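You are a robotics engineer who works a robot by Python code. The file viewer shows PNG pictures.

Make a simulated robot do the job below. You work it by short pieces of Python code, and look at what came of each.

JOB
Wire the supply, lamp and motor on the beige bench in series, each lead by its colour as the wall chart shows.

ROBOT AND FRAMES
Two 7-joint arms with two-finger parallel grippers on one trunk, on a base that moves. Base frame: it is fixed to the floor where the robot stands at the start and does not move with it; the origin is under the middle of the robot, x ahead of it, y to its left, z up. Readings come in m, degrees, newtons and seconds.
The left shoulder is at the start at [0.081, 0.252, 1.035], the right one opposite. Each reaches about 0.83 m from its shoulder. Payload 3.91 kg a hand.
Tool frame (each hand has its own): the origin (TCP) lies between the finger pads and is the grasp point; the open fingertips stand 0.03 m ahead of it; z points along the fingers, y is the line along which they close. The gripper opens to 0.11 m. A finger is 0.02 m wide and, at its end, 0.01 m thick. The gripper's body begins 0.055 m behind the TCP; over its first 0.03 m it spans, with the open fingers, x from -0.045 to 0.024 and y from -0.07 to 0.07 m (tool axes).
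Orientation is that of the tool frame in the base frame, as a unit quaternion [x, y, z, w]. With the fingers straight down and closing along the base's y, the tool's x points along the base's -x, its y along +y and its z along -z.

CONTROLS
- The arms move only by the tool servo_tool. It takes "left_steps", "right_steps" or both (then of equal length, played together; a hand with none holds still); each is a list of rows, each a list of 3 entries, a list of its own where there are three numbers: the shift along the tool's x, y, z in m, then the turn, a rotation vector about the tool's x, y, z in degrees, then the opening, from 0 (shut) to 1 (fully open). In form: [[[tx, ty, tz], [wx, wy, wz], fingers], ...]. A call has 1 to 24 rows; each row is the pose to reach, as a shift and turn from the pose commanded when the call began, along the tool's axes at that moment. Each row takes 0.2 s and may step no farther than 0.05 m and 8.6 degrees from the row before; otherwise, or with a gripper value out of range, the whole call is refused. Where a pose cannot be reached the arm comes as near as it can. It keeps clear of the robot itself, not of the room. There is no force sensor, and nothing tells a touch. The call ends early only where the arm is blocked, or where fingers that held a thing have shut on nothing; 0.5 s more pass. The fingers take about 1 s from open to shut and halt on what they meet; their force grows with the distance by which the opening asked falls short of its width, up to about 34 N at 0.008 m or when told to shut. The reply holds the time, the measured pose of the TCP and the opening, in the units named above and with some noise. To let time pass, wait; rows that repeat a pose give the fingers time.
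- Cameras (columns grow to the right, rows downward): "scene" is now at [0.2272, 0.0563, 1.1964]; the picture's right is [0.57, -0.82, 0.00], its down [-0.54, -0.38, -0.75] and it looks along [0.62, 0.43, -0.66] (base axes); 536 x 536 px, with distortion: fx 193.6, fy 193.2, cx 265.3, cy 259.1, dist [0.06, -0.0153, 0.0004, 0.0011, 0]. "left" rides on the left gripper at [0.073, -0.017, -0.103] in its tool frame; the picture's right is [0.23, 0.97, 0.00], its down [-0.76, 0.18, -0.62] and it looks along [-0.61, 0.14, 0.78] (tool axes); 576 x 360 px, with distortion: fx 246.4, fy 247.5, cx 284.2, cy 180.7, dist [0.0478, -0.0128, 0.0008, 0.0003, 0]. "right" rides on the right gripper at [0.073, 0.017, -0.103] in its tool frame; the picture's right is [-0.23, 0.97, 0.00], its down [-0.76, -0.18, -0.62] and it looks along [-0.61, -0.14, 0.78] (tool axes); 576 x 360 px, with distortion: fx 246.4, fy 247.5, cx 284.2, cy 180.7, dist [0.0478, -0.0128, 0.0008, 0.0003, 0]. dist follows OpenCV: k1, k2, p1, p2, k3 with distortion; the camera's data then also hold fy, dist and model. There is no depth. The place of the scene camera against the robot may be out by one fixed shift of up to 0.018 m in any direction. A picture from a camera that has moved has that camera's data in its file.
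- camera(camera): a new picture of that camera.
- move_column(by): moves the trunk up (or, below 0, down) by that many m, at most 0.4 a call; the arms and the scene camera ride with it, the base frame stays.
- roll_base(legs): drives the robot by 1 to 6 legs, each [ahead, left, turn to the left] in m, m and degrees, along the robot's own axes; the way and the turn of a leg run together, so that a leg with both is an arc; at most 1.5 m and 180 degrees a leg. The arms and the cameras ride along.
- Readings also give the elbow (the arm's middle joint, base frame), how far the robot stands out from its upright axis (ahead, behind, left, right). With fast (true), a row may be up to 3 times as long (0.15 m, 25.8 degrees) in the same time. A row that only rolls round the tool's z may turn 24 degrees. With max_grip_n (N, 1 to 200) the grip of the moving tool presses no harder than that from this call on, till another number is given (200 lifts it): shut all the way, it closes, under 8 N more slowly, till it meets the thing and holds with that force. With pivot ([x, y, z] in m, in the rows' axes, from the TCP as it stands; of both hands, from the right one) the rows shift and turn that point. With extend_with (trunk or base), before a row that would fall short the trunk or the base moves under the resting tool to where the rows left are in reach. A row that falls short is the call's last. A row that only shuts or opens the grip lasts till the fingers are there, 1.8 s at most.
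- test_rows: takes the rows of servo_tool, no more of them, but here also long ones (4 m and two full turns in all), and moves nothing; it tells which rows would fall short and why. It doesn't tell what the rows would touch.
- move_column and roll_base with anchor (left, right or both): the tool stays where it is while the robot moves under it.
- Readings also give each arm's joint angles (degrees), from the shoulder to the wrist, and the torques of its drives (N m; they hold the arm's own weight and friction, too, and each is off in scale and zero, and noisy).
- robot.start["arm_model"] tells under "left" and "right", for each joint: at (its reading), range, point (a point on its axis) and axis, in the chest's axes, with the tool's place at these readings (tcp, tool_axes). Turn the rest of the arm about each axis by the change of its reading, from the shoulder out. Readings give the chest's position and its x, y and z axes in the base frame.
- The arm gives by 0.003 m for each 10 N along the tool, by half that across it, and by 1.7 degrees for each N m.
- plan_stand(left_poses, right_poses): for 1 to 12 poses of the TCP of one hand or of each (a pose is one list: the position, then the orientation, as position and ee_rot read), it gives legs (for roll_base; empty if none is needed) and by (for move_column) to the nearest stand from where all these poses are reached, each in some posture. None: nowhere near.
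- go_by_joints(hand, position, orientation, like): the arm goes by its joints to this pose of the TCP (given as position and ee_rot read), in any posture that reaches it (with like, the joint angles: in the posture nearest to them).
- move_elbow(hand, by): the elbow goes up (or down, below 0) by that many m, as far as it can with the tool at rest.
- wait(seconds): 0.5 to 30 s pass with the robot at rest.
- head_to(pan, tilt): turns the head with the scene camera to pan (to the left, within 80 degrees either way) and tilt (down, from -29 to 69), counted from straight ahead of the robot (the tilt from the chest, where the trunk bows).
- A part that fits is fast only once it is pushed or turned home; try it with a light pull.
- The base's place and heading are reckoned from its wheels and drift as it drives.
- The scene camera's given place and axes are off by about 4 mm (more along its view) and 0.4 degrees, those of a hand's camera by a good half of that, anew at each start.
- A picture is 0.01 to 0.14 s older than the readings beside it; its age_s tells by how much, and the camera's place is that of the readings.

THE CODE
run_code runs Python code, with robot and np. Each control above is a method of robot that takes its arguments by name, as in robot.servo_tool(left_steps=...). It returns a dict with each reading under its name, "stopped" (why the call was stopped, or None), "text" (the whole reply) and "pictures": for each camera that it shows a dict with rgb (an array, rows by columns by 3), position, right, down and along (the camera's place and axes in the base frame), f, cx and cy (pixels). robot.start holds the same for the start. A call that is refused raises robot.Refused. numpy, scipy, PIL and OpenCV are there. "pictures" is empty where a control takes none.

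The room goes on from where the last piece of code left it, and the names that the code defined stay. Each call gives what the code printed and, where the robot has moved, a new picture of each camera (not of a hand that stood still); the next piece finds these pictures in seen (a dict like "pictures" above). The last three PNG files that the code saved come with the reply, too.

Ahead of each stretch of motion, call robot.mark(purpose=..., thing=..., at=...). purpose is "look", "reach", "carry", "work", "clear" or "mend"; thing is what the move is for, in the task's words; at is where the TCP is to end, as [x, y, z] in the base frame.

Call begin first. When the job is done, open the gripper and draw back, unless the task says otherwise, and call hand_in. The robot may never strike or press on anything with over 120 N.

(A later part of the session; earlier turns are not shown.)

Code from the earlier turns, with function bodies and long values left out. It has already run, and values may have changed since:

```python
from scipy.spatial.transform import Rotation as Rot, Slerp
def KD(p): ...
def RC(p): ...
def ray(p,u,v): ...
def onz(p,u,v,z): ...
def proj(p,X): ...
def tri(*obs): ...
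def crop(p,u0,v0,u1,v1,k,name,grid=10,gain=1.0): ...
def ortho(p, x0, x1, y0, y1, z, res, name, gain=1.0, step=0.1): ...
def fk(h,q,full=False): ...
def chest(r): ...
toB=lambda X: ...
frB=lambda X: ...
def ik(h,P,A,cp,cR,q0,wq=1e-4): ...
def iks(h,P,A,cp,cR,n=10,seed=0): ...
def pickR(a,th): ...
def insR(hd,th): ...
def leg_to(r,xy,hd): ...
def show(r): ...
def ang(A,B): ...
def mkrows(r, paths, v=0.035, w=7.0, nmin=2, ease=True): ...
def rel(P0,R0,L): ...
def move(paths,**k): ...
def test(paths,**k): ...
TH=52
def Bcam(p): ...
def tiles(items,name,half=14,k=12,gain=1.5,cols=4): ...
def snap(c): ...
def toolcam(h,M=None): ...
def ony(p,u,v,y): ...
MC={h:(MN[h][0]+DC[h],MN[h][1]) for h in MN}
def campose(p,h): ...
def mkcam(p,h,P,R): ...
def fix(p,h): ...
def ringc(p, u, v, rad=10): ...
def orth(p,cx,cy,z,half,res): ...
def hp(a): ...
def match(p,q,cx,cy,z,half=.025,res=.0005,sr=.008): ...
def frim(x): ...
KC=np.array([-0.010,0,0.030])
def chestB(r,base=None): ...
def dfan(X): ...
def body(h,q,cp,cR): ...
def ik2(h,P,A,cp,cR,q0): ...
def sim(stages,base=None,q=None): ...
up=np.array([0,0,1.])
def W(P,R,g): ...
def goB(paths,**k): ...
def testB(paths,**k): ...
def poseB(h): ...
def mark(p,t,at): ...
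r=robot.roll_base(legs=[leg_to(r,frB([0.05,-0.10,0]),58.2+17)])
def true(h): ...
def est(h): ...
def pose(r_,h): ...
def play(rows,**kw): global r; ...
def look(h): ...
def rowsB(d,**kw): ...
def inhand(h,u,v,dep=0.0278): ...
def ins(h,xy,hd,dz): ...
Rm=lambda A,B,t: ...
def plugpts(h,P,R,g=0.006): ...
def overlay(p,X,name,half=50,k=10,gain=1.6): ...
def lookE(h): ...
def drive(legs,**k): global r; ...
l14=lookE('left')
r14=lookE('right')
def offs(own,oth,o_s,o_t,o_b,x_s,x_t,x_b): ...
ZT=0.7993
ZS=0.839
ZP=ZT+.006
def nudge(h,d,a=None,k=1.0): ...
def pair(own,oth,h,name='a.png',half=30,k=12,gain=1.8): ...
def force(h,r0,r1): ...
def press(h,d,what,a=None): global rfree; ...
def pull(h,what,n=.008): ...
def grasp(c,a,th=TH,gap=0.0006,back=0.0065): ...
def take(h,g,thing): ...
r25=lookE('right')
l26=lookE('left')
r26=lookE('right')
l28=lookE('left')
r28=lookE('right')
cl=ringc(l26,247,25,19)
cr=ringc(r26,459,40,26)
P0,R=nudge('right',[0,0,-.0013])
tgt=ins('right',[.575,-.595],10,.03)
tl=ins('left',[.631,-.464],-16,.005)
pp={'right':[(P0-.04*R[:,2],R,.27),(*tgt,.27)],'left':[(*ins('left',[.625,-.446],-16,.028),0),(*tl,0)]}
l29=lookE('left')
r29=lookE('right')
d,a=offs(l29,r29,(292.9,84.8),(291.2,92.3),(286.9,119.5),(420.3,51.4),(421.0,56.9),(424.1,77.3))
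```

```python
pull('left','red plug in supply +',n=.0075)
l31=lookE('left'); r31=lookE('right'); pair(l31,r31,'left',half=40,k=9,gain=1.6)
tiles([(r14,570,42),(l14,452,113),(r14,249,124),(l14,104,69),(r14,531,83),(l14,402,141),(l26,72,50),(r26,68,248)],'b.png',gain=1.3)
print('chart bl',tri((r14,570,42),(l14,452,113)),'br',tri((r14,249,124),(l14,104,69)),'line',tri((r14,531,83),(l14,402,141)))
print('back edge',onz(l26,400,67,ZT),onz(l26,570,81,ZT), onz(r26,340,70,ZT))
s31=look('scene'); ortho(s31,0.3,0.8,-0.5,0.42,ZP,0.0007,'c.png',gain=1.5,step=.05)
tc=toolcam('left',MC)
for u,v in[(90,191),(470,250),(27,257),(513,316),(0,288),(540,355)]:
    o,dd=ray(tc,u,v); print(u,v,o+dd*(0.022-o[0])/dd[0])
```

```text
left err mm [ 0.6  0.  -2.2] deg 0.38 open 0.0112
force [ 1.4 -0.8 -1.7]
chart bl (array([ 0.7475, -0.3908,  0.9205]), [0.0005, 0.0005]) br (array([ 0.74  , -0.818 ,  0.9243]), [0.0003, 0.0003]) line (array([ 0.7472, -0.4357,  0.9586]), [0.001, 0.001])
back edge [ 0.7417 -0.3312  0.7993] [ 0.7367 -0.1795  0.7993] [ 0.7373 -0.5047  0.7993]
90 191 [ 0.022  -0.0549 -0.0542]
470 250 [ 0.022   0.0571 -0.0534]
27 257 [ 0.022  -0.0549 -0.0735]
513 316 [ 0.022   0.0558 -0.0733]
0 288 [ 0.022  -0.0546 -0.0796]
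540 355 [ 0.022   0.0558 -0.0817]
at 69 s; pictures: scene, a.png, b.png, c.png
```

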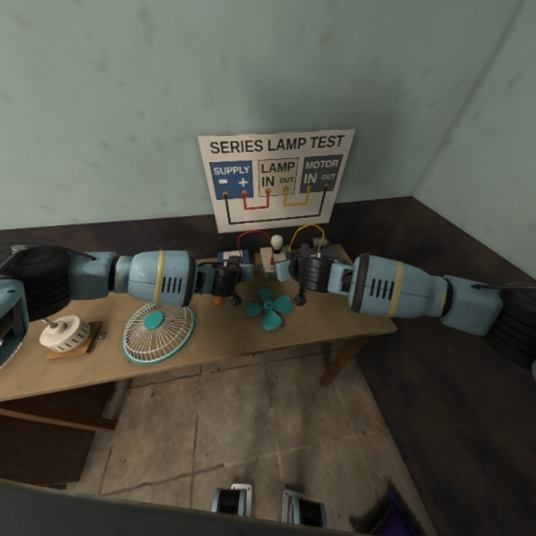

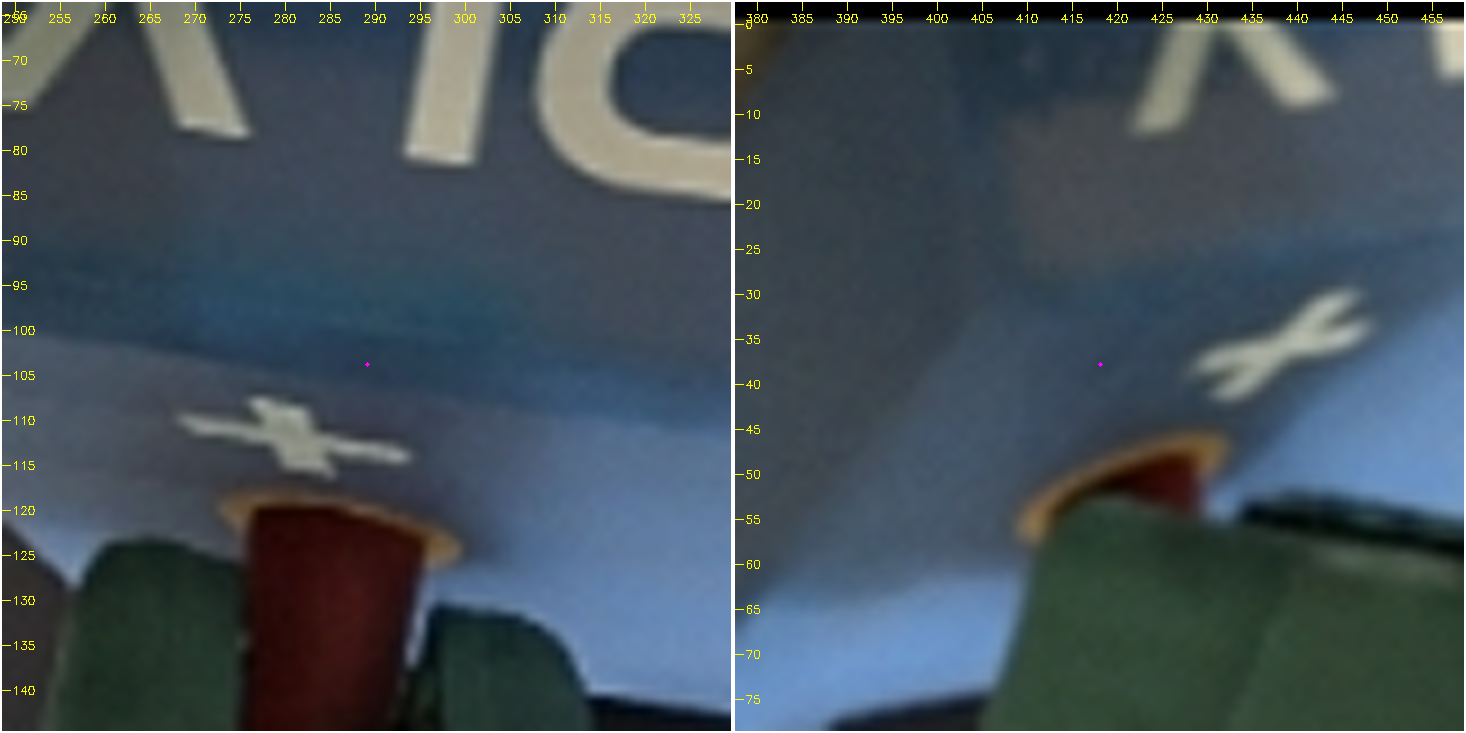

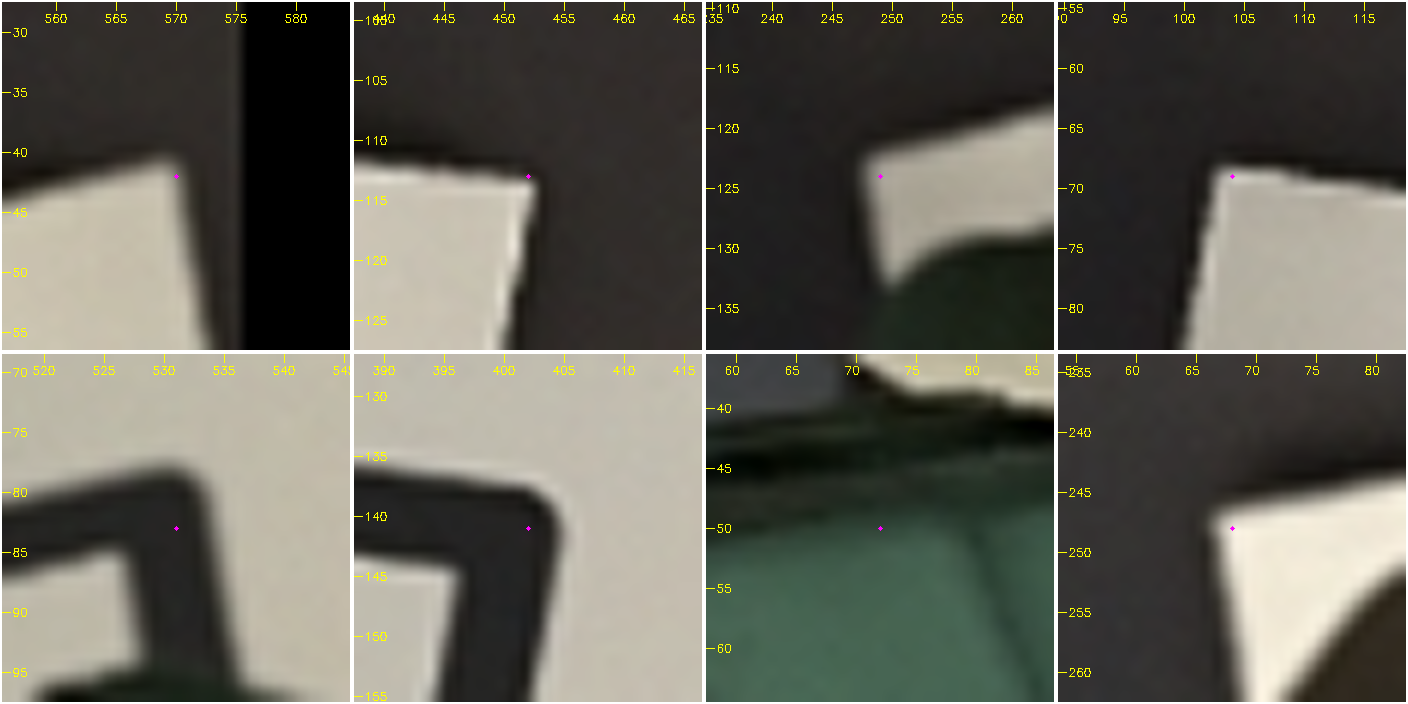

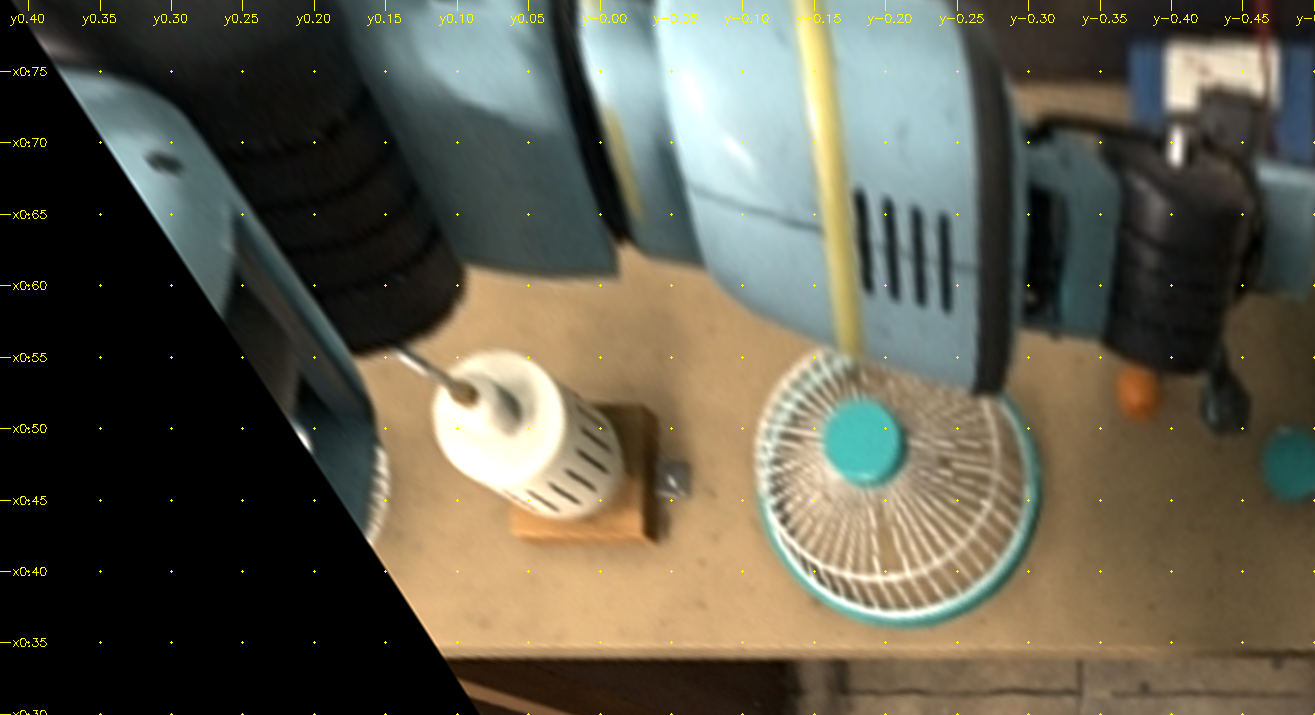

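```python
def rolled(g,deg):
    P,R=g;K=P+R@KC;D=Rot.from_euler('y',-deg,degrees=True).as_matrix();R2=D@R
    return K+up*.016*np.sin(np.radians(abs(deg)))-R2@KC,R2
bR=rolled(grasp([.697-.014,-.104],[0,-1]),3);bL=grasp([.646,-.016],[0,-1]);print(bR)
for b in[(0.12,-0.12,20),(0.13,-0.15,22)]:
    print(b)
    q=sim([{'right':([.61,-.13,1.02],pickR([0,-1],TH)),'left':([.58,.13,1.05],pickR([0,-1],80))},
           {'right':(bR[0]+[-.01,0,.05],bR[1])},{'right':bR},{'right':([.675,-.17,.88],pickR([0,-1],88))},
           {'left':(bL[0]+.05*up,bL[1])},{'left':bL},
           {'left':([.60,.06,1.15],insR(10,TH)),'right':([.62,-.25,1.15],insR(25,TH))}],b)
```

```text
(array([ 0.6814, -0.0869,  0.8305]), array([[-0.0322, -0.9986,  0.0412],
       [-0.788 ,  0.    , -0.6157],
       [ 0.6148, -0.0523, -0.7869]]))
(0.12, -0.12, 20)
{'err': 0.0, 'fan': 0.035, 'wallX': 0.702, 'arms': 0.015, 'minY': -0.404}
     right [ 125.   18. -116.   93.  104. -107.   -1.] elbow [ 0.58 -0.3   1.27] wrist [ 0.61 -0.01  1.17]
     left [106.  24. -78.  88.  94. -93. 133.] elbow [0.34 0.34 1.18] wrist [0.58 0.16 1.24]
{'err': 0.0, 'fan': 0.036, 'wallX': 0.719, 'arms': 0.012, 'minY': -0.39}
     right [ 110.    3. -126.   62.   97.  -95.  -12.] elbow [ 0.56 -0.22  1.18] wrist [0.66 0.03 1.03]
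{'err': 0.0, 'fan': 0.036, 'wallX': 0.729, 'arms': 0.067, 'minY': -0.39}
     right [ 103.   -0. -128.   52.   95.  -92.  -16.] elbow [ 0.55 -0.2   1.14] wrist [0.67 0.03 0.98]
{'err': 0.0, 'fan': 0.036, 'wallX': 0.728, 'arms': 0.101, 'minY': -0.481}
     right [ 115.   38. -120.   95.   91.  -65.  -15.] elbow [ 0.58 -0.42  1.21] wrist [ 0.67 -0.16  1.07]
{'err': 0.0, 'fan': 0.036, 'wallX': 0.725, 'arms': 0.087, 'minY': -0.481}
     left [ 84.   5. -74.  57.  97. -70. 111.] elbow [0.36 0.24 1.06] wrist [0.65 0.12 1.03]
{'err': 0.0, 'fan': 0.117, 'wallX': 0.725, 'arms': 0.085, 'minY': -0.481}
     left [ 81.   2. -75.  48.  97. -68. 104.] elbow [0.36 0.22 1.04] wrist [0.65 0.12 0.98]
{'err': 0.011, 'fan': 0.054, 'wallX': 0.713, 'arms': 0.091, 'minY': -0.673}
     left [125.  20. -93. 115.  52. -83.  89.] elbow [0.34 0.32 1.28] wrist [0.45 0.03 1.27]
     right [131.  79. -94. 144.  61. -72.  65.] elbow [ 0.44 -0.61  1.23] wrist [ 0.5  -0.31  1.27]
(0.13, -0.15, 22)
{'err': 0.0, 'fan': 0.055, 'wallX': 0.706, 'arms': 0.015, 'minY': -0.416}
     right [ 125.   16. -115.   91.  106. -107.    2.] elbow [ 0.59 -0.3   1.27] wrist [ 0.61 -0.01  1.17]
     left [107.  26. -79.  87.  95. -93. 129.] elbow [0.32 0.33 1.19] wrist [0.58 0.16 1.24]
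{'err': 0.0, 'fan': 0.056, 'wallX': 0.719, 'arms': 0.012, 'minY': -0.416}
     right [ 110.    1. -127.   60.   99.  -95.  -10.] elbow [ 0.57 -0.22  1.18] wrist [0.66 0.03 1.03]
{'err': 0.0, 'fan': 0.056, 'wallX': 0.729, 'arms': 0.069, 'minY': -0.416}
     right [ 103.   -2. -129.   50.   97.  -92.  -15.] elbow [ 0.56 -0.21  1.14] wrist [0.67 0.03 0.98]
{'err': 0.0, 'fan': 0.056, 'wallX': 0.728, 'arms': 0.103, 'minY': -0.486}
     right [ 116.   37. -121.   97.   92.  -64.  -10.] elbow [ 0.6  -0.43  1.21] wrist [ 0.67 -0.16  1.07]
{'err': 0.0, 'fan': 0.055, 'wallX': 0.725, 'arms': 0.087, 'minY': -0.486}
     left [ 85.   7. -75.  57.  99. -71. 108.] elbow [0.36 0.23 1.06] wrist [0.65 0.12 1.03]
{'err': 0.0, 'fan': 0.131, 'wallX': 0.725, 'arms': 0.085, 'minY': -0.486}
     left [ 81.   4. -76.  49.  99. -69. 102.] elbow [0.36 0.21 1.05] wrist [0.65 0.12 0.98]
{'err': 0.022, 'fan': 0.068, 'wallX': 0.713, 'arms': 0.091, 'minY': -0.673}
     left [124.  24. -92. 117.  51. -81.  87.] elbow [0.32 0.31 1.28] wrist [0.45 0.03 1.27]
     right [121.  74. -82. 144.  61. -78.  69.] elbow [ 0.49 -0.61  1.23] wrist [ 0.51 -0.31  1.28]
at 69 s; pictures: none, as the robot has not moved
```

```python
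B2=(0.13,-0.14,21)
def baseB():
    b=r['robot x, y, heading'];b0=toB([b[0],b[1],0]);return (b0[0],b0[1],b[2]-58.2)
def carryto(PR_,bfrom,bto):
    D=Rot.from_euler('z',bto[2]-bfrom[2],degrees=True).as_matrix()
    return D@(np.array(PR_[0])-[bfrom[0],bfrom[1],0])+[bto[0],bto[1],0],D@PR_[1]
wR=([.62,-.12,1.01],pickR([0,-1],TH)); wL=([.47,.12,1.04],pickR([-.8,-.6],95))
q=sim([{'right':wR,'left':wL},{'right':(bR[0]+[-.01,0,.05],bR[1])},{'right':bR},{'right':([.675,-.17,.88],pickR([0,-1],88))},
       {'left':(bL[0]+.05*up,bL[1])},{'left':bL}],B2)
aR=carryto(wR,B2,baseB());aL=carryto(wL,B2,baseB());print(aR[0],aL[0])
P0,R=nudge('left',[0,0,-.0015]);PR,RR=nudge('right',[0,0,0])
pp={'left':[(P0-.035*R[:,2],R,.27),(P0-.08*R[:,2],Rm(R,aL[1],.1),.27),(*aL,.3)],
    'right':[(PR+[-.015,-.005,.008],Rm(RR,aR[1],.06),.27),(PR+[-.04,-.025,.02],Rm(RR,aR[1],.18),.3),(*aR,.45)]}
q=sim([{h:pp[h][i] for h in pp} for i in range(3)]); testB(pp)
# sweep of the drive
leg=leg_to(r,frB([B2[0],B2[1],0]),58.2+B2[2]);print(leg)
def sweep(leg,q):
    b=np.array(baseB());out=[]
    for i in range(20):
        hh=np.radians(b[2]+leg[2]/40);b=b+np.array([np.cos(hh)*leg[0]-np.sin(hh)*leg[1],np.sin(hh)*leg[0]+np.cos(hh)*leg[1],leg[2]])/20
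        cp,cR=chestB(r,b);(XL,rl,_),(XR,rr_,_)=body('left',q['left'],cp,cR),body('right',q['right'],cp,cR)
        if i%4==3: print(b.round(2),'fan',(dfan(XL)-rl).min().round(3),'wallX',max((XL[:,0]+rl).max(),(XR[:,0]+rr_).max()).round(3),'minY',(XR[:,1]-rr_).min().round(3),'L',(cR@fk('left',q['left'])[0]+cp).round(2),'R',(cR@fk('right',q['right'])[0]+cp).round(2))
sweep(leg,q)
```

```text
{'err': 0.0, 'fan': 0.052, 'wallX': 0.71, 'arms': 0.089, 'minY': -0.409}
     right [ 123.   14. -115.   88.  104. -107.   -1.] elbow [ 0.59 -0.29  1.26] wrist [ 0.62 -0.    1.16]
     left [117.  35. -92. 120.  91. -90. 100.] elbow [0.29 0.37 1.23] wrist [0.46 0.11 1.23]
{'err': 0.0, 'fan': 0.069, 'wallX': 0.719, 'arms': 0.102, 'minY': -0.408}
     right [ 110.    1. -126.   61.   98.  -95.  -11.] elbow [ 0.57 -0.22  1.18] wrist [0.66 0.03 1.03]
{'err': 0.0, 'fan': 0.069, 'wallX': 0.729, 'arms': 0.132, 'minY': -0.408}
     right [ 103.   -2. -128.   51.   96.  -92.  -15.] elbow [ 0.56 -0.21  1.14] wrist [0.67 0.03 0.98]
{'err': 0.0, 'fan': 0.069, 'wallX': 0.728, 'arms': 0.159, 'minY': -0.486}
     right [ 115.   37. -120.   97.   91.  -65.  -11.] elbow [ 0.59 -0.43  1.21] wrist [ 0.67 -0.16  1.07]
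{'err': 0.0, 'fan': 0.044, 'wallX': 0.725, 'arms': 0.087, 'minY': -0.486}
     left [ 89.   9. -84.  59. 107. -66. 109.] elbow [0.37 0.24 1.08] wrist [0.65 0.12 1.03]
{'err': 0.0, 'fan': 0.108, 'wallX': 0.725, 'arms': 0.085, 'minY': -0.486}
     left [ 85.   5. -85.  51. 107. -64. 103.] elbow [0.37 0.22 1.06] wrist [0.65 0.12 0.98]
[ 0.3765 -0.7079  1.01  ] [ 0.3943 -0.4255  1.04  ]
{'err': 0.0, 'fan': 0.457, 'wallX': 0.602, 'arms': 0.08, 'minY': -0.932}
     left [ 100.   32. -110.  101.   18.  -62.   98.] elbow [ 0.39 -0.13  1.14] wrist [ 0.44 -0.41  1.01]
     right [ 95.  23. -95.  95.  32. -54.  63.] elbow [ 0.22 -0.87  1.11] wrist [ 0.4  -0.63  1.06]
{'err': 0.0, 'fan': 0.442, 'wallX': 0.575, 'arms': 0.088, 'minY': -0.947}
     left [ 103.   35. -109.  110.   26.  -68.   97.] elbow [ 0.39 -0.11  1.16] wrist [ 0.41 -0.4   1.05]
     right [101.  26. -97.  98.  48. -59.  51.] elbow [ 0.22 -0.89  1.14] wrist [ 0.4  -0.64  1.09]
{'err': 0.0, 'fan': 0.441, 'wallX': 0.534, 'arms': 0.1, 'minY': -0.947}
     left [116.  35. -91. 120.  91. -90. 100.] elbow [ 0.4  -0.12  1.23] wrist [ 0.38 -0.43  1.23]
     right [ 124.   14. -116.   88.  105. -106.   -1.] elbow [ 0.25 -0.83  1.27] wrist [ 0.44 -0.61  1.16]
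every row is in reach
[0.18288283776995448, 0.29406835015843424, 35.6]
[ 0.01 -0.39 -7.48] fan 0.351 wallX 0.555 minY -0.798 L [ 0.44 -0.32  1.04] R [ 0.45 -0.6   1.01]
[ 0.05 -0.33 -0.36] fan 0.254 wallX 0.605 minY -0.699 L [ 0.47 -0.21  1.04] R [ 0.52 -0.49  1.01]
[ 0.09 -0.27  6.76] fan 0.164 wallX 0.641 minY -0.59 L [ 0.48 -0.1   1.04] R [ 0.57 -0.37  1.01]
[ 0.11 -0.21 13.88] fan 0.092 wallX 0.665 minY -0.49 L [0.48 0.01 1.04] R [ 0.6  -0.25  1.01]
[ 0.13 -0.14 21.  ] fan 0.068 wallX 0.679 minY -0.408 L [0.47 0.12 1.04] R [ 0.62 -0.12  1.01]
at 69 s; pictures: scene
```

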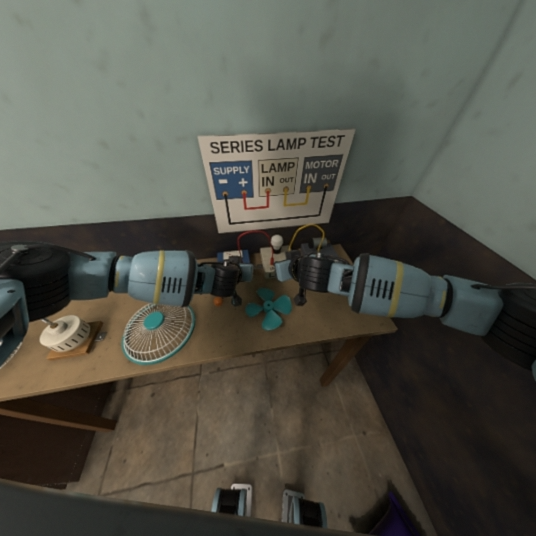

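```python
B2=(0.13,-0.16,23)
wR=([.615,-.12,1.01],pickR([0,-1],TH)); wL=([.46,.105,1.04],pickR([-.8,-.6],95))
aR=carryto(wR,B2,baseB());aL=carryto(wL,B2,baseB())
q=sim([{'right':wR,'left':wL},{'right':bR},{'right':([.675,-.17,.88],pickR([0,-1],88))},{'left':([.59,.03,1.0],pickR([-.3,-1],80))},{'left':(bL[0]+.05*up,bL[1])},{'left':bL}],B2)
pp={'left':[(P0-.035*R[:,2],R,.27),(P0-.08*R[:,2],Rm(R,aL[1],.1),.27),(*aL,.3)],
    'right':[(PR+[-.015,-.005,.008],Rm(RR,aR[1],.06),.27),(PR+[-.04,-.025,.02],Rm(RR,aR[1],.18),.3),(*aR,.45)]}
if testB(pp):
    mark('clear','red plug in supply +',aL[0])
    rowsB({'left':[(P0,R,0.0),(P0,R,0.27)]})
    ok=goB(pp,v=.028,w=6.5); show(r)
    s32=look('scene');l32=lookE('left');r32=lookE('right')
    leg=leg_to(r,frB([B2[0],B2[1],0]),58.2+B2[2]); sweep(leg,{h:np.array(r[h+'_joint angles']) for h in('left','right')})
```

```text
{'err': 0.0, 'fan': 0.07, 'wallX': 0.703, 'arms': 0.087, 'minY': -0.423}
     right [ 123.   14. -115.   87.  106. -107.    1.] elbow [ 0.59 -0.29  1.26] wrist [ 0.61 -0.    1.16]
     left [117.  34. -92. 120.  91. -89.  99.] elbow [0.28 0.35 1.23] wrist [0.45 0.1  1.23]
{'err': 0.0, 'fan': 0.089, 'wallX': 0.729, 'arms': 0.098, 'minY': -0.423}
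     right [ 102.   -3. -128.   48.   97.  -93.  -15.] elbow [ 0.56 -0.21  1.14] wrist [0.67 0.03 0.98]
{'err': 0.0, 'fan': 0.089, 'wallX': 0.728, 'arms': 0.157, 'minY': -0.489}
     right [ 115.   37. -120.   97.   91.  -65.   -9.] elbow [ 0.6  -0.43  1.21] wrist [ 0.67 -0.16  1.07]
{'err': 0.0, 'fan': 0.073, 'wallX': 0.725, 'arms': 0.092, 'minY': -0.489}
     left [109.  13. -91.  81.  98. -84. 118.] elbow [0.36 0.26 1.19] wrist [0.6  0.06 1.19]
{'err': 0.0, 'fan': 0.088, 'wallX': 0.725, 'arms': 0.083, 'minY': -0.489}
     left [ 89.   7. -83.  55. 107. -68. 105.] elbow [0.36 0.22 1.08] wrist [0.65 0.12 1.03]
{'err': 0.0, 'fan': 0.131, 'wallX': 0.725, 'arms': 0.085, 'minY': -0.489}
     left [ 85.   3. -83.  47. 107. -67.  99.] elbow [0.36 0.2  1.06] wrist [0.65 0.12 0.98]
every row is in reach
left err mm [ 0.7 -0.4  0.8] deg 0.39 open 0.0298
left err mm [0.7 0.7 0.1] deg 0.2 open 0.0332
right err mm [ 0.9 -0.4  0.3] deg 0.47 open 0.0495
t 73.9 stopped None
left B [ 0.3903 -0.4299  1.0396] open 0.0332 q [116.1, 34.2, -91.5, 119.5, 91.0, -90.0, 98.9] elbowB [ 0.3951 -0.1208  1.2319]
right B [ 0.3759 -0.7034  1.0112] open 0.0495 q [123.2, 13.6, -115.5, 87.2, 105.7, -106.6, 0.8] elbowB [ 0.25   -0.8269  1.2635]
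baseB [-0.0337 -0.4389] -14.6 chestB [-0.0059 -0.4464  1.205 ] out [0.559, 0.28, 0.476, 0.378] trunk [-0.456, 0.059]
[ 0.01 -0.39 -7.08] fan 0.357 wallX 0.556 minY -0.8 L [ 0.43 -0.33  1.04] R [ 0.45 -0.6   1.01]
[ 0.05 -0.34  0.44] fan 0.263 wallX 0.607 minY -0.701 L [ 0.46 -0.22  1.04] R [ 0.52 -0.49  1.01]
[ 0.09 -0.28  7.96] fan 0.176 wallX 0.641 minY -0.593 L [ 0.48 -0.11  1.04] R [ 0.57 -0.37  1.01]
[ 0.11 -0.22 15.48] fan 0.11 wallX 0.665 minY -0.504 L [ 0.48 -0.    1.04] R [ 0.6  -0.25  1.01]
[ 0.13 -0.16 23.  ] fan 0.088 wallX 0.677 minY -0.423 L [0.46 0.11 1.04] R [ 0.62 -0.12  1.01]
at 74 s; pictures: scene, right, left
```

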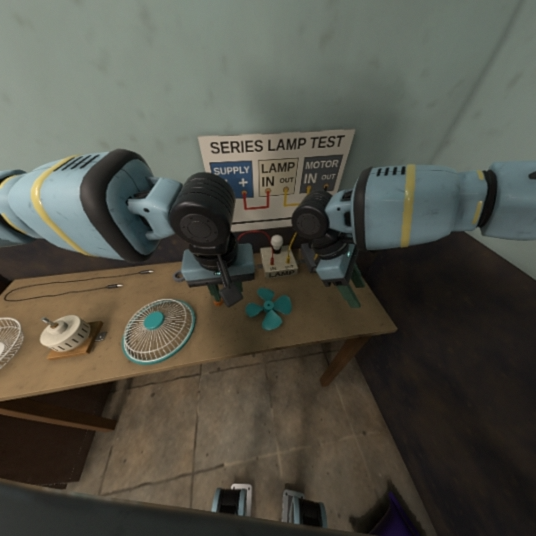

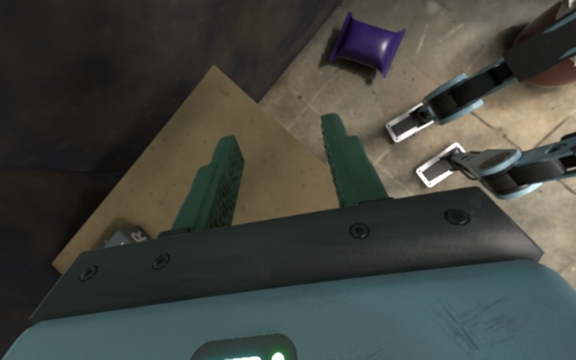

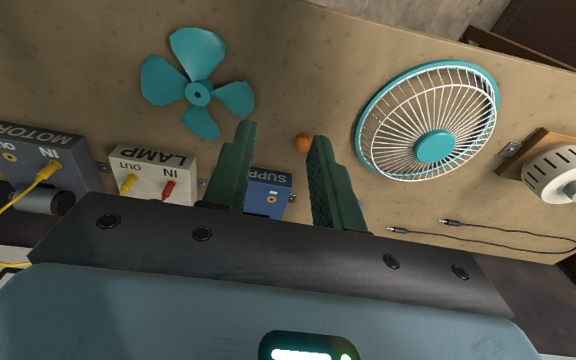

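```python
mark('reach','black lead',bR[0])
drive([leg])
r33=lookE('right');l33=lookE('left')
ortho(r33,0.55,0.78,-0.45,0.0,ZP,0.0004,'a.png',gain=1.4,step=.02)
ortho(l33,0.55,0.78,-0.2,0.36,ZP,0.0005,'b.png',gain=1.4,step=.05)
```

```text
t 77.3 stopped None
left B [0.4562 0.1076 1.0391] open 0.0332 q [116.1, 34.2, -91.5, 119.5, 90.9, -89.9, 99.0] elbowB [0.271  0.3539 1.2312]
right B [ 0.6127 -0.1144  1.0097] open 0.0495 q [123.0, 13.3, -115.6, 86.7, 105.8, -107.1, 0.6] elbowB [ 0.5915 -0.2877  1.2616]
baseB [ 0.129  -0.1614] 23.8 chestB [ 0.1536 -0.1511  1.2049] out [0.56, 0.28, 0.476, 0.376] trunk [-0.456, 0.058]
at 77 s; pictures: scene, right, left, a.png, b.png
```

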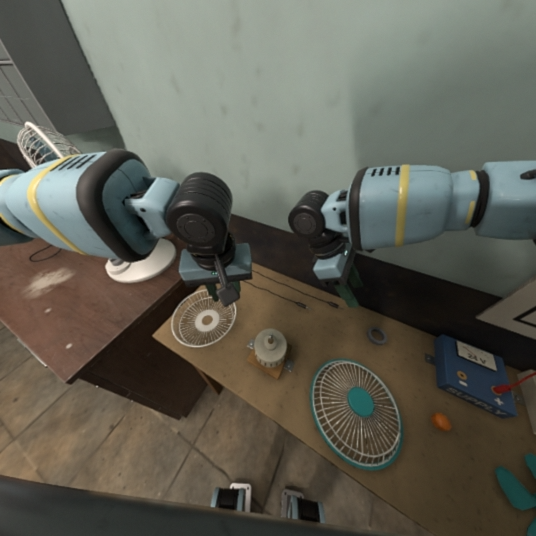

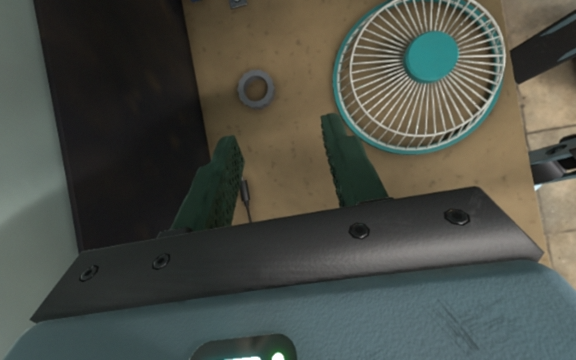

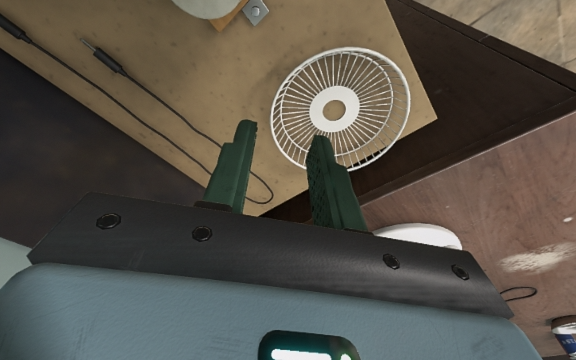

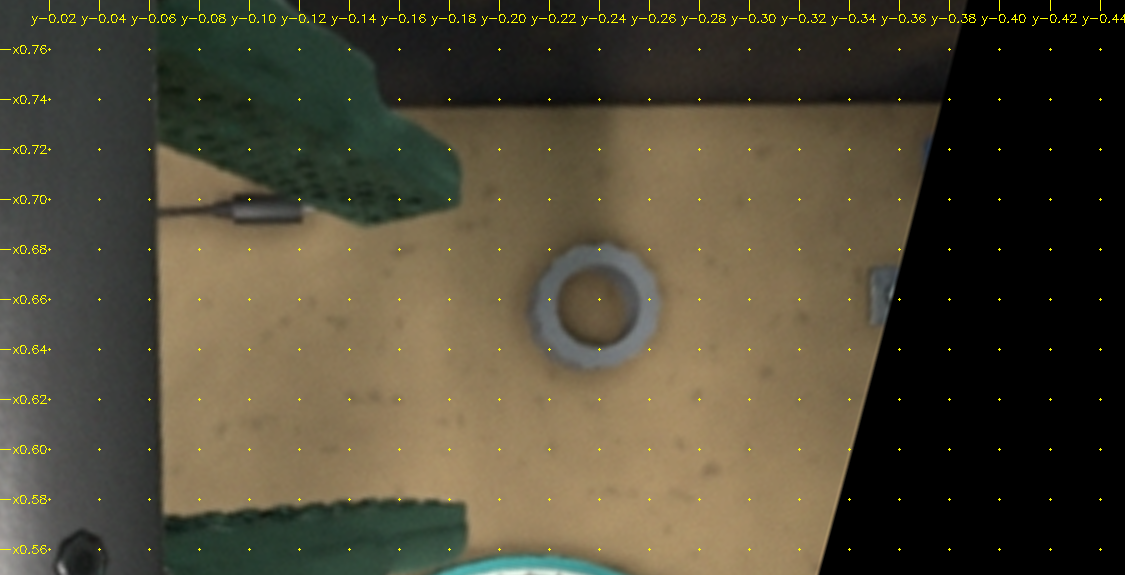

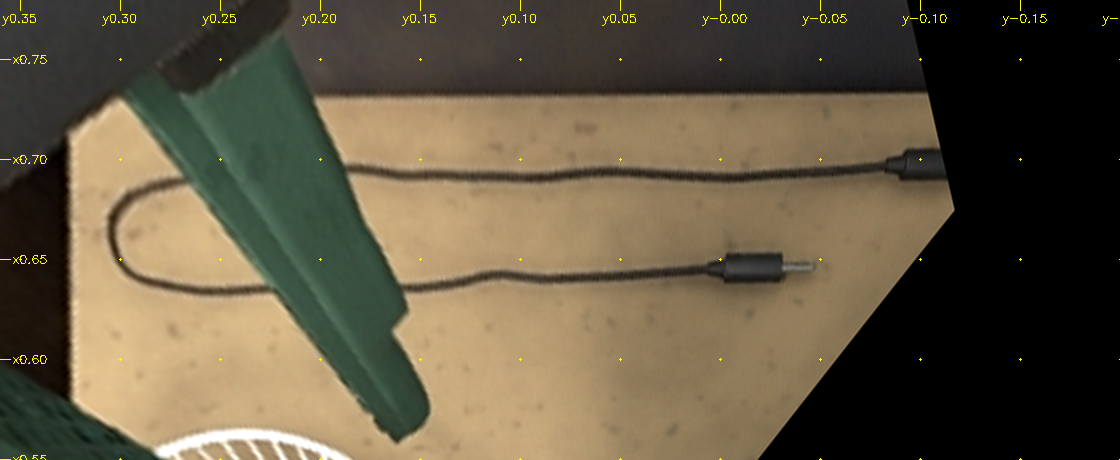

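```python
def edge_pts(p,pts,dirn,w=8):
    g=p['rgb'].astype(float).mean(-1);out=[]
    for u,v in pts:
        if dirn=='u': pr=g[v-1:v+2,u-w:u+w+1].mean(0)
        else: pr=g[v-w:v+w+1,u-1:u+2].mean(1)
        dd=np.abs(np.diff(pr));dd=np.maximum(dd-.2*dd.max(),0);c=(dd*(np.arange(2*w)+.5-w)).sum()/dd.sum()
        out.append((u+c,v) if dirn=='u' else (u,v+c))
    return out
def onx(p,u,v,X):
    o,d=ray(p,u,v);return o+d*(X-o[0])/d[0]
zs=[onx(p,*q,.748)[2] for p,pts in[(l14,[(20,113),(70,120),(470,189),(540,198)]),(r14,[(30,207),(120,196),(200,187)])] for q in edge_pts(p,pts,'v')]
print(np.round(zs,4))
for q in edge_pts(r33,[(38,20),(52,100),(68,180),(78,235)],'u'): print(q,onz(r33,*q,np.mean(zs)))
for q in edge_pts(r33,[(184,20),(196,90),(207,150)],'u'): print(q,onz(r33,*q,ZT))
crop(r33,0,0,280,260,4,'a.png',gain=2.5,grid=20)
```

```text
[0.9997 0.9996 0.999  0.9989 0.9874 0.9991 0.9988]
(np.float64(36.37161693268563), 20) [ 0.7454 -0.2296  0.9975]
(np.float64(51.34945547725817), 100) [ 0.745  -0.1811  0.9975]
(np.float64(65.88257173219979), 180) [ 0.7446 -0.1321  0.9975]
(np.float64(75.2378277153558), 235) [ 0.7443 -0.0984  0.9975]
(np.float64(184.80825496342737), 20) [ 0.7412 -0.3533  0.7993]
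(np.float64(197.87136465324386), 90) [ 0.7401 -0.2559  0.7993]
(np.float64(210.09147540983605), 150) [ 0.7373 -0.1704  0.7993]
at 77 s; pictures: a.png
```

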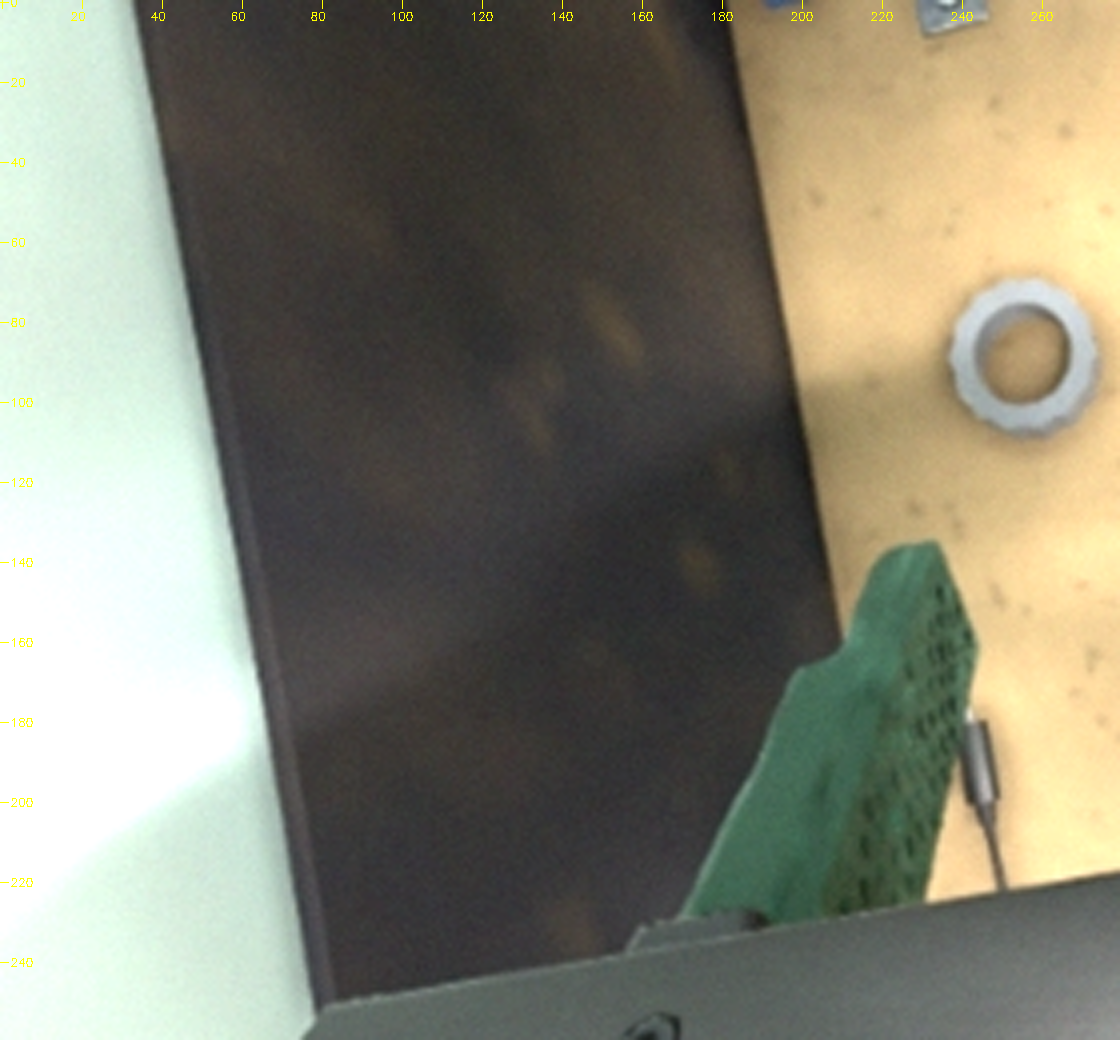

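```python
bR=rolled(grasp([.6785,-.107],[0.02,-1]),2.5)
def wallx(P,R):
    C=np.array([[x,y,z] for x in(-.045,.024) for y in(-.056,.056) for z in(-.055,-.11)]);return (C@R.T+P)[:,0].max(),(P-.19*R[:,2])[0]+.059
print(wallx(*bR))
pp={'right':[(bR[0]+[-.008,0,.045],bR[1],.52)]}
q=sim([{'right':pp['right'][0]}])
mark('reach','black lead',bR[0])
if testB(pp): goB(pp,v=.025); show(r)
r34=lookE('right');ortho(r34,0.62,0.76,-0.17,-0.03,ZP,0.00016,'a.png',gain=1.6,step=.01)
for q_ in edge_pts(r34,[tuple(proj(r34,[.738,y,ZT])[0].round().astype(int)) for y in(-.2,-.17,-.15)],'u',5): print(q_,onz(r34,*q_,ZT))
print(r['right_joint torques'])
```

```text
(np.float64(0.7307273995268897), np.float64(0.7269911476029398))
{'err': 0.0, 'fan': 0.097, 'wallX': 0.715, 'arms': 0.098, 'minY': -0.424}
     right [ 109.    2. -127.   60.   99.  -95.  -11.] elbow [ 0.57 -0.23  1.18] wrist [0.66 0.03 1.02]
every row is in reach
right err mm [0.4 0.3 1.4] deg 0.16 open 0.0558
t 79.2 stopped None
left B [0.4562 0.1074 1.0393] open 0.0332 q [116.1, 34.2, -91.5, 119.5, 90.9, -89.9, 99.0] elbowB [0.271  0.3539 1.2312]
right B [ 0.6696 -0.0899  0.8771] open 0.0558 q [107.7, 3.0, -123.2, 60.5, 95.9, -97.1, -10.3] elbowB [ 0.5764 -0.2293  1.1702]
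baseB [ 0.1291 -0.1613] 23.8 chestB [ 0.1535 -0.1513  1.205 ] out [0.618, 0.28, 0.476, 0.325] trunk [-0.456, 0.058]
(np.float64(196.57727975270478), np.int64(56)) [ 0.74   -0.2005  0.7993]
(np.float64(203.10176991150442), np.int64(91)) [ 0.7395 -0.1707  0.7993]
(np.float64(207.27586206896552), np.int64(115)) [ 0.7395 -0.15    0.7993]
[21.32, 1.33, 5.26, -1.48, -0.24, -0.5, -0.02]
at 79 s; pictures: scene, right, a.png
```

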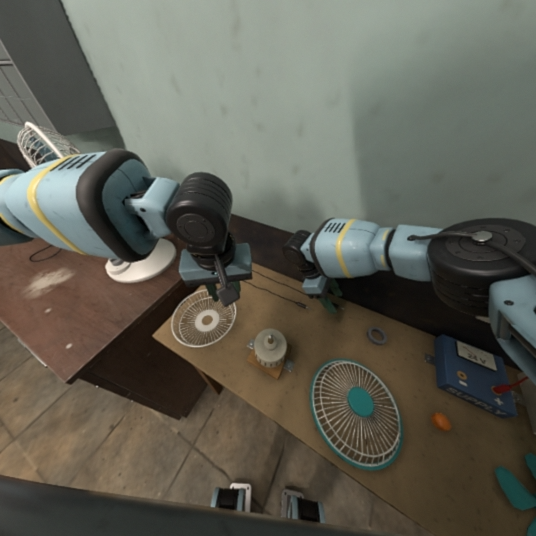

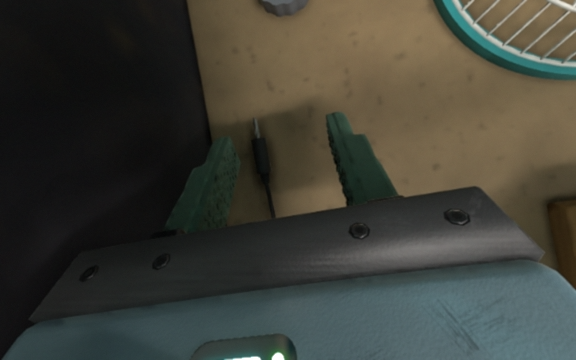

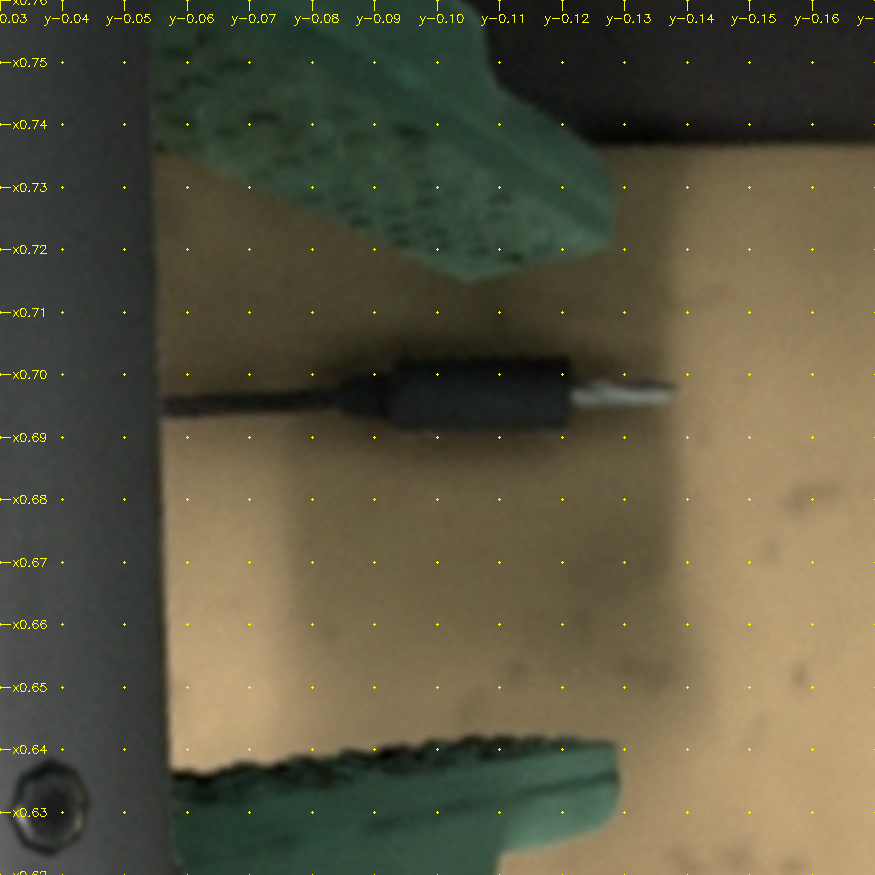

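```python
bR=rolled(grasp([.6793,-.107],[0.015,-1],back=.007),2.5);print(wallx(*bR))
mark('reach','black lead',bR[0])
rfree=r
rows=mkrows(r,{'right':[W(bR[0]+.022*up,bR[1],0.51),W(bR[0]+.0004*up,bR[1],0.51)]},v=.016)
rows['right']+=[W(bR[0]+(.0004-.001*t)*up,bR[1],0.51-.365*t) for t in(.15,.35,.55,.75,.9,1)]
play(rows); print(force('right',rfree,r))
r35=lookE('right');ortho(r35,0.62,0.76,-0.17,-0.03,ZP,0.00016,'a.png',gain=2,step=.01)
```

```text
(np.float64(0.7319562715592614), np.float64(0.7284530588387079))
right err mm [0.9 0.4 0.8] deg 0.23 open 0.0155
[ 0.9 -1.6 -1.4]
at 82 s; pictures: scene, right, a.png
```

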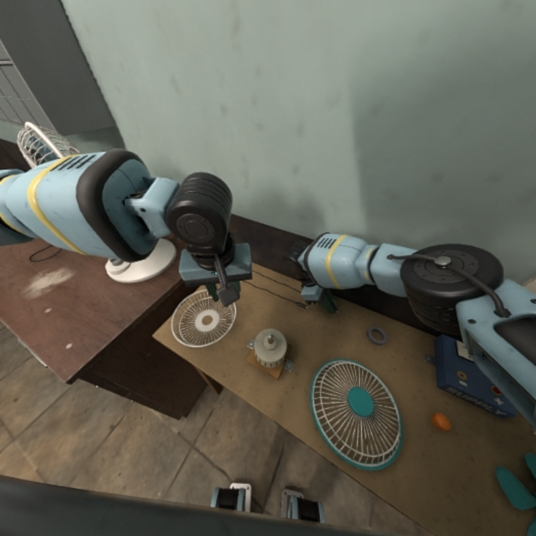

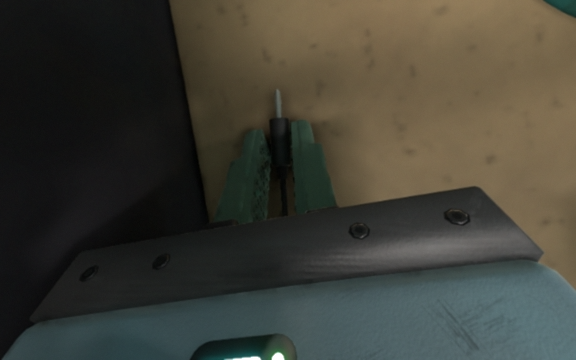

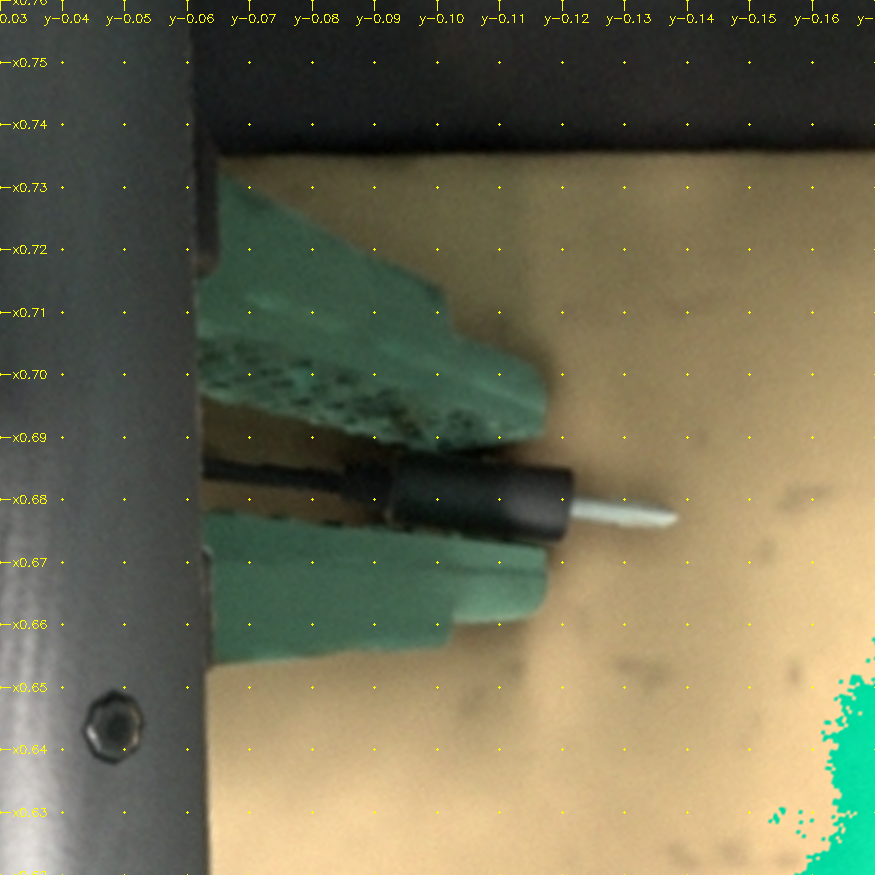

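```python
P,R=nudge('right',[0,0,-.0006])
rowsB({'right':[(P,R,0.14),(P,R,0.0)]}); print(force('right',rfree,r))
r36=lookE('right'); tiles([(r36,276,128),(r25,276,128)],'a.png',half=50,k=7,cols=2,gain=2.2); print(r36['P'])
```

```text
right err mm [1.1 0.4 1.2] deg 0.28 open 0.0109
[ 1.1 -0.8  1.4]
[ 0.6788 -0.089   0.8304]
at 83 s; pictures: scene, right, a.png
```

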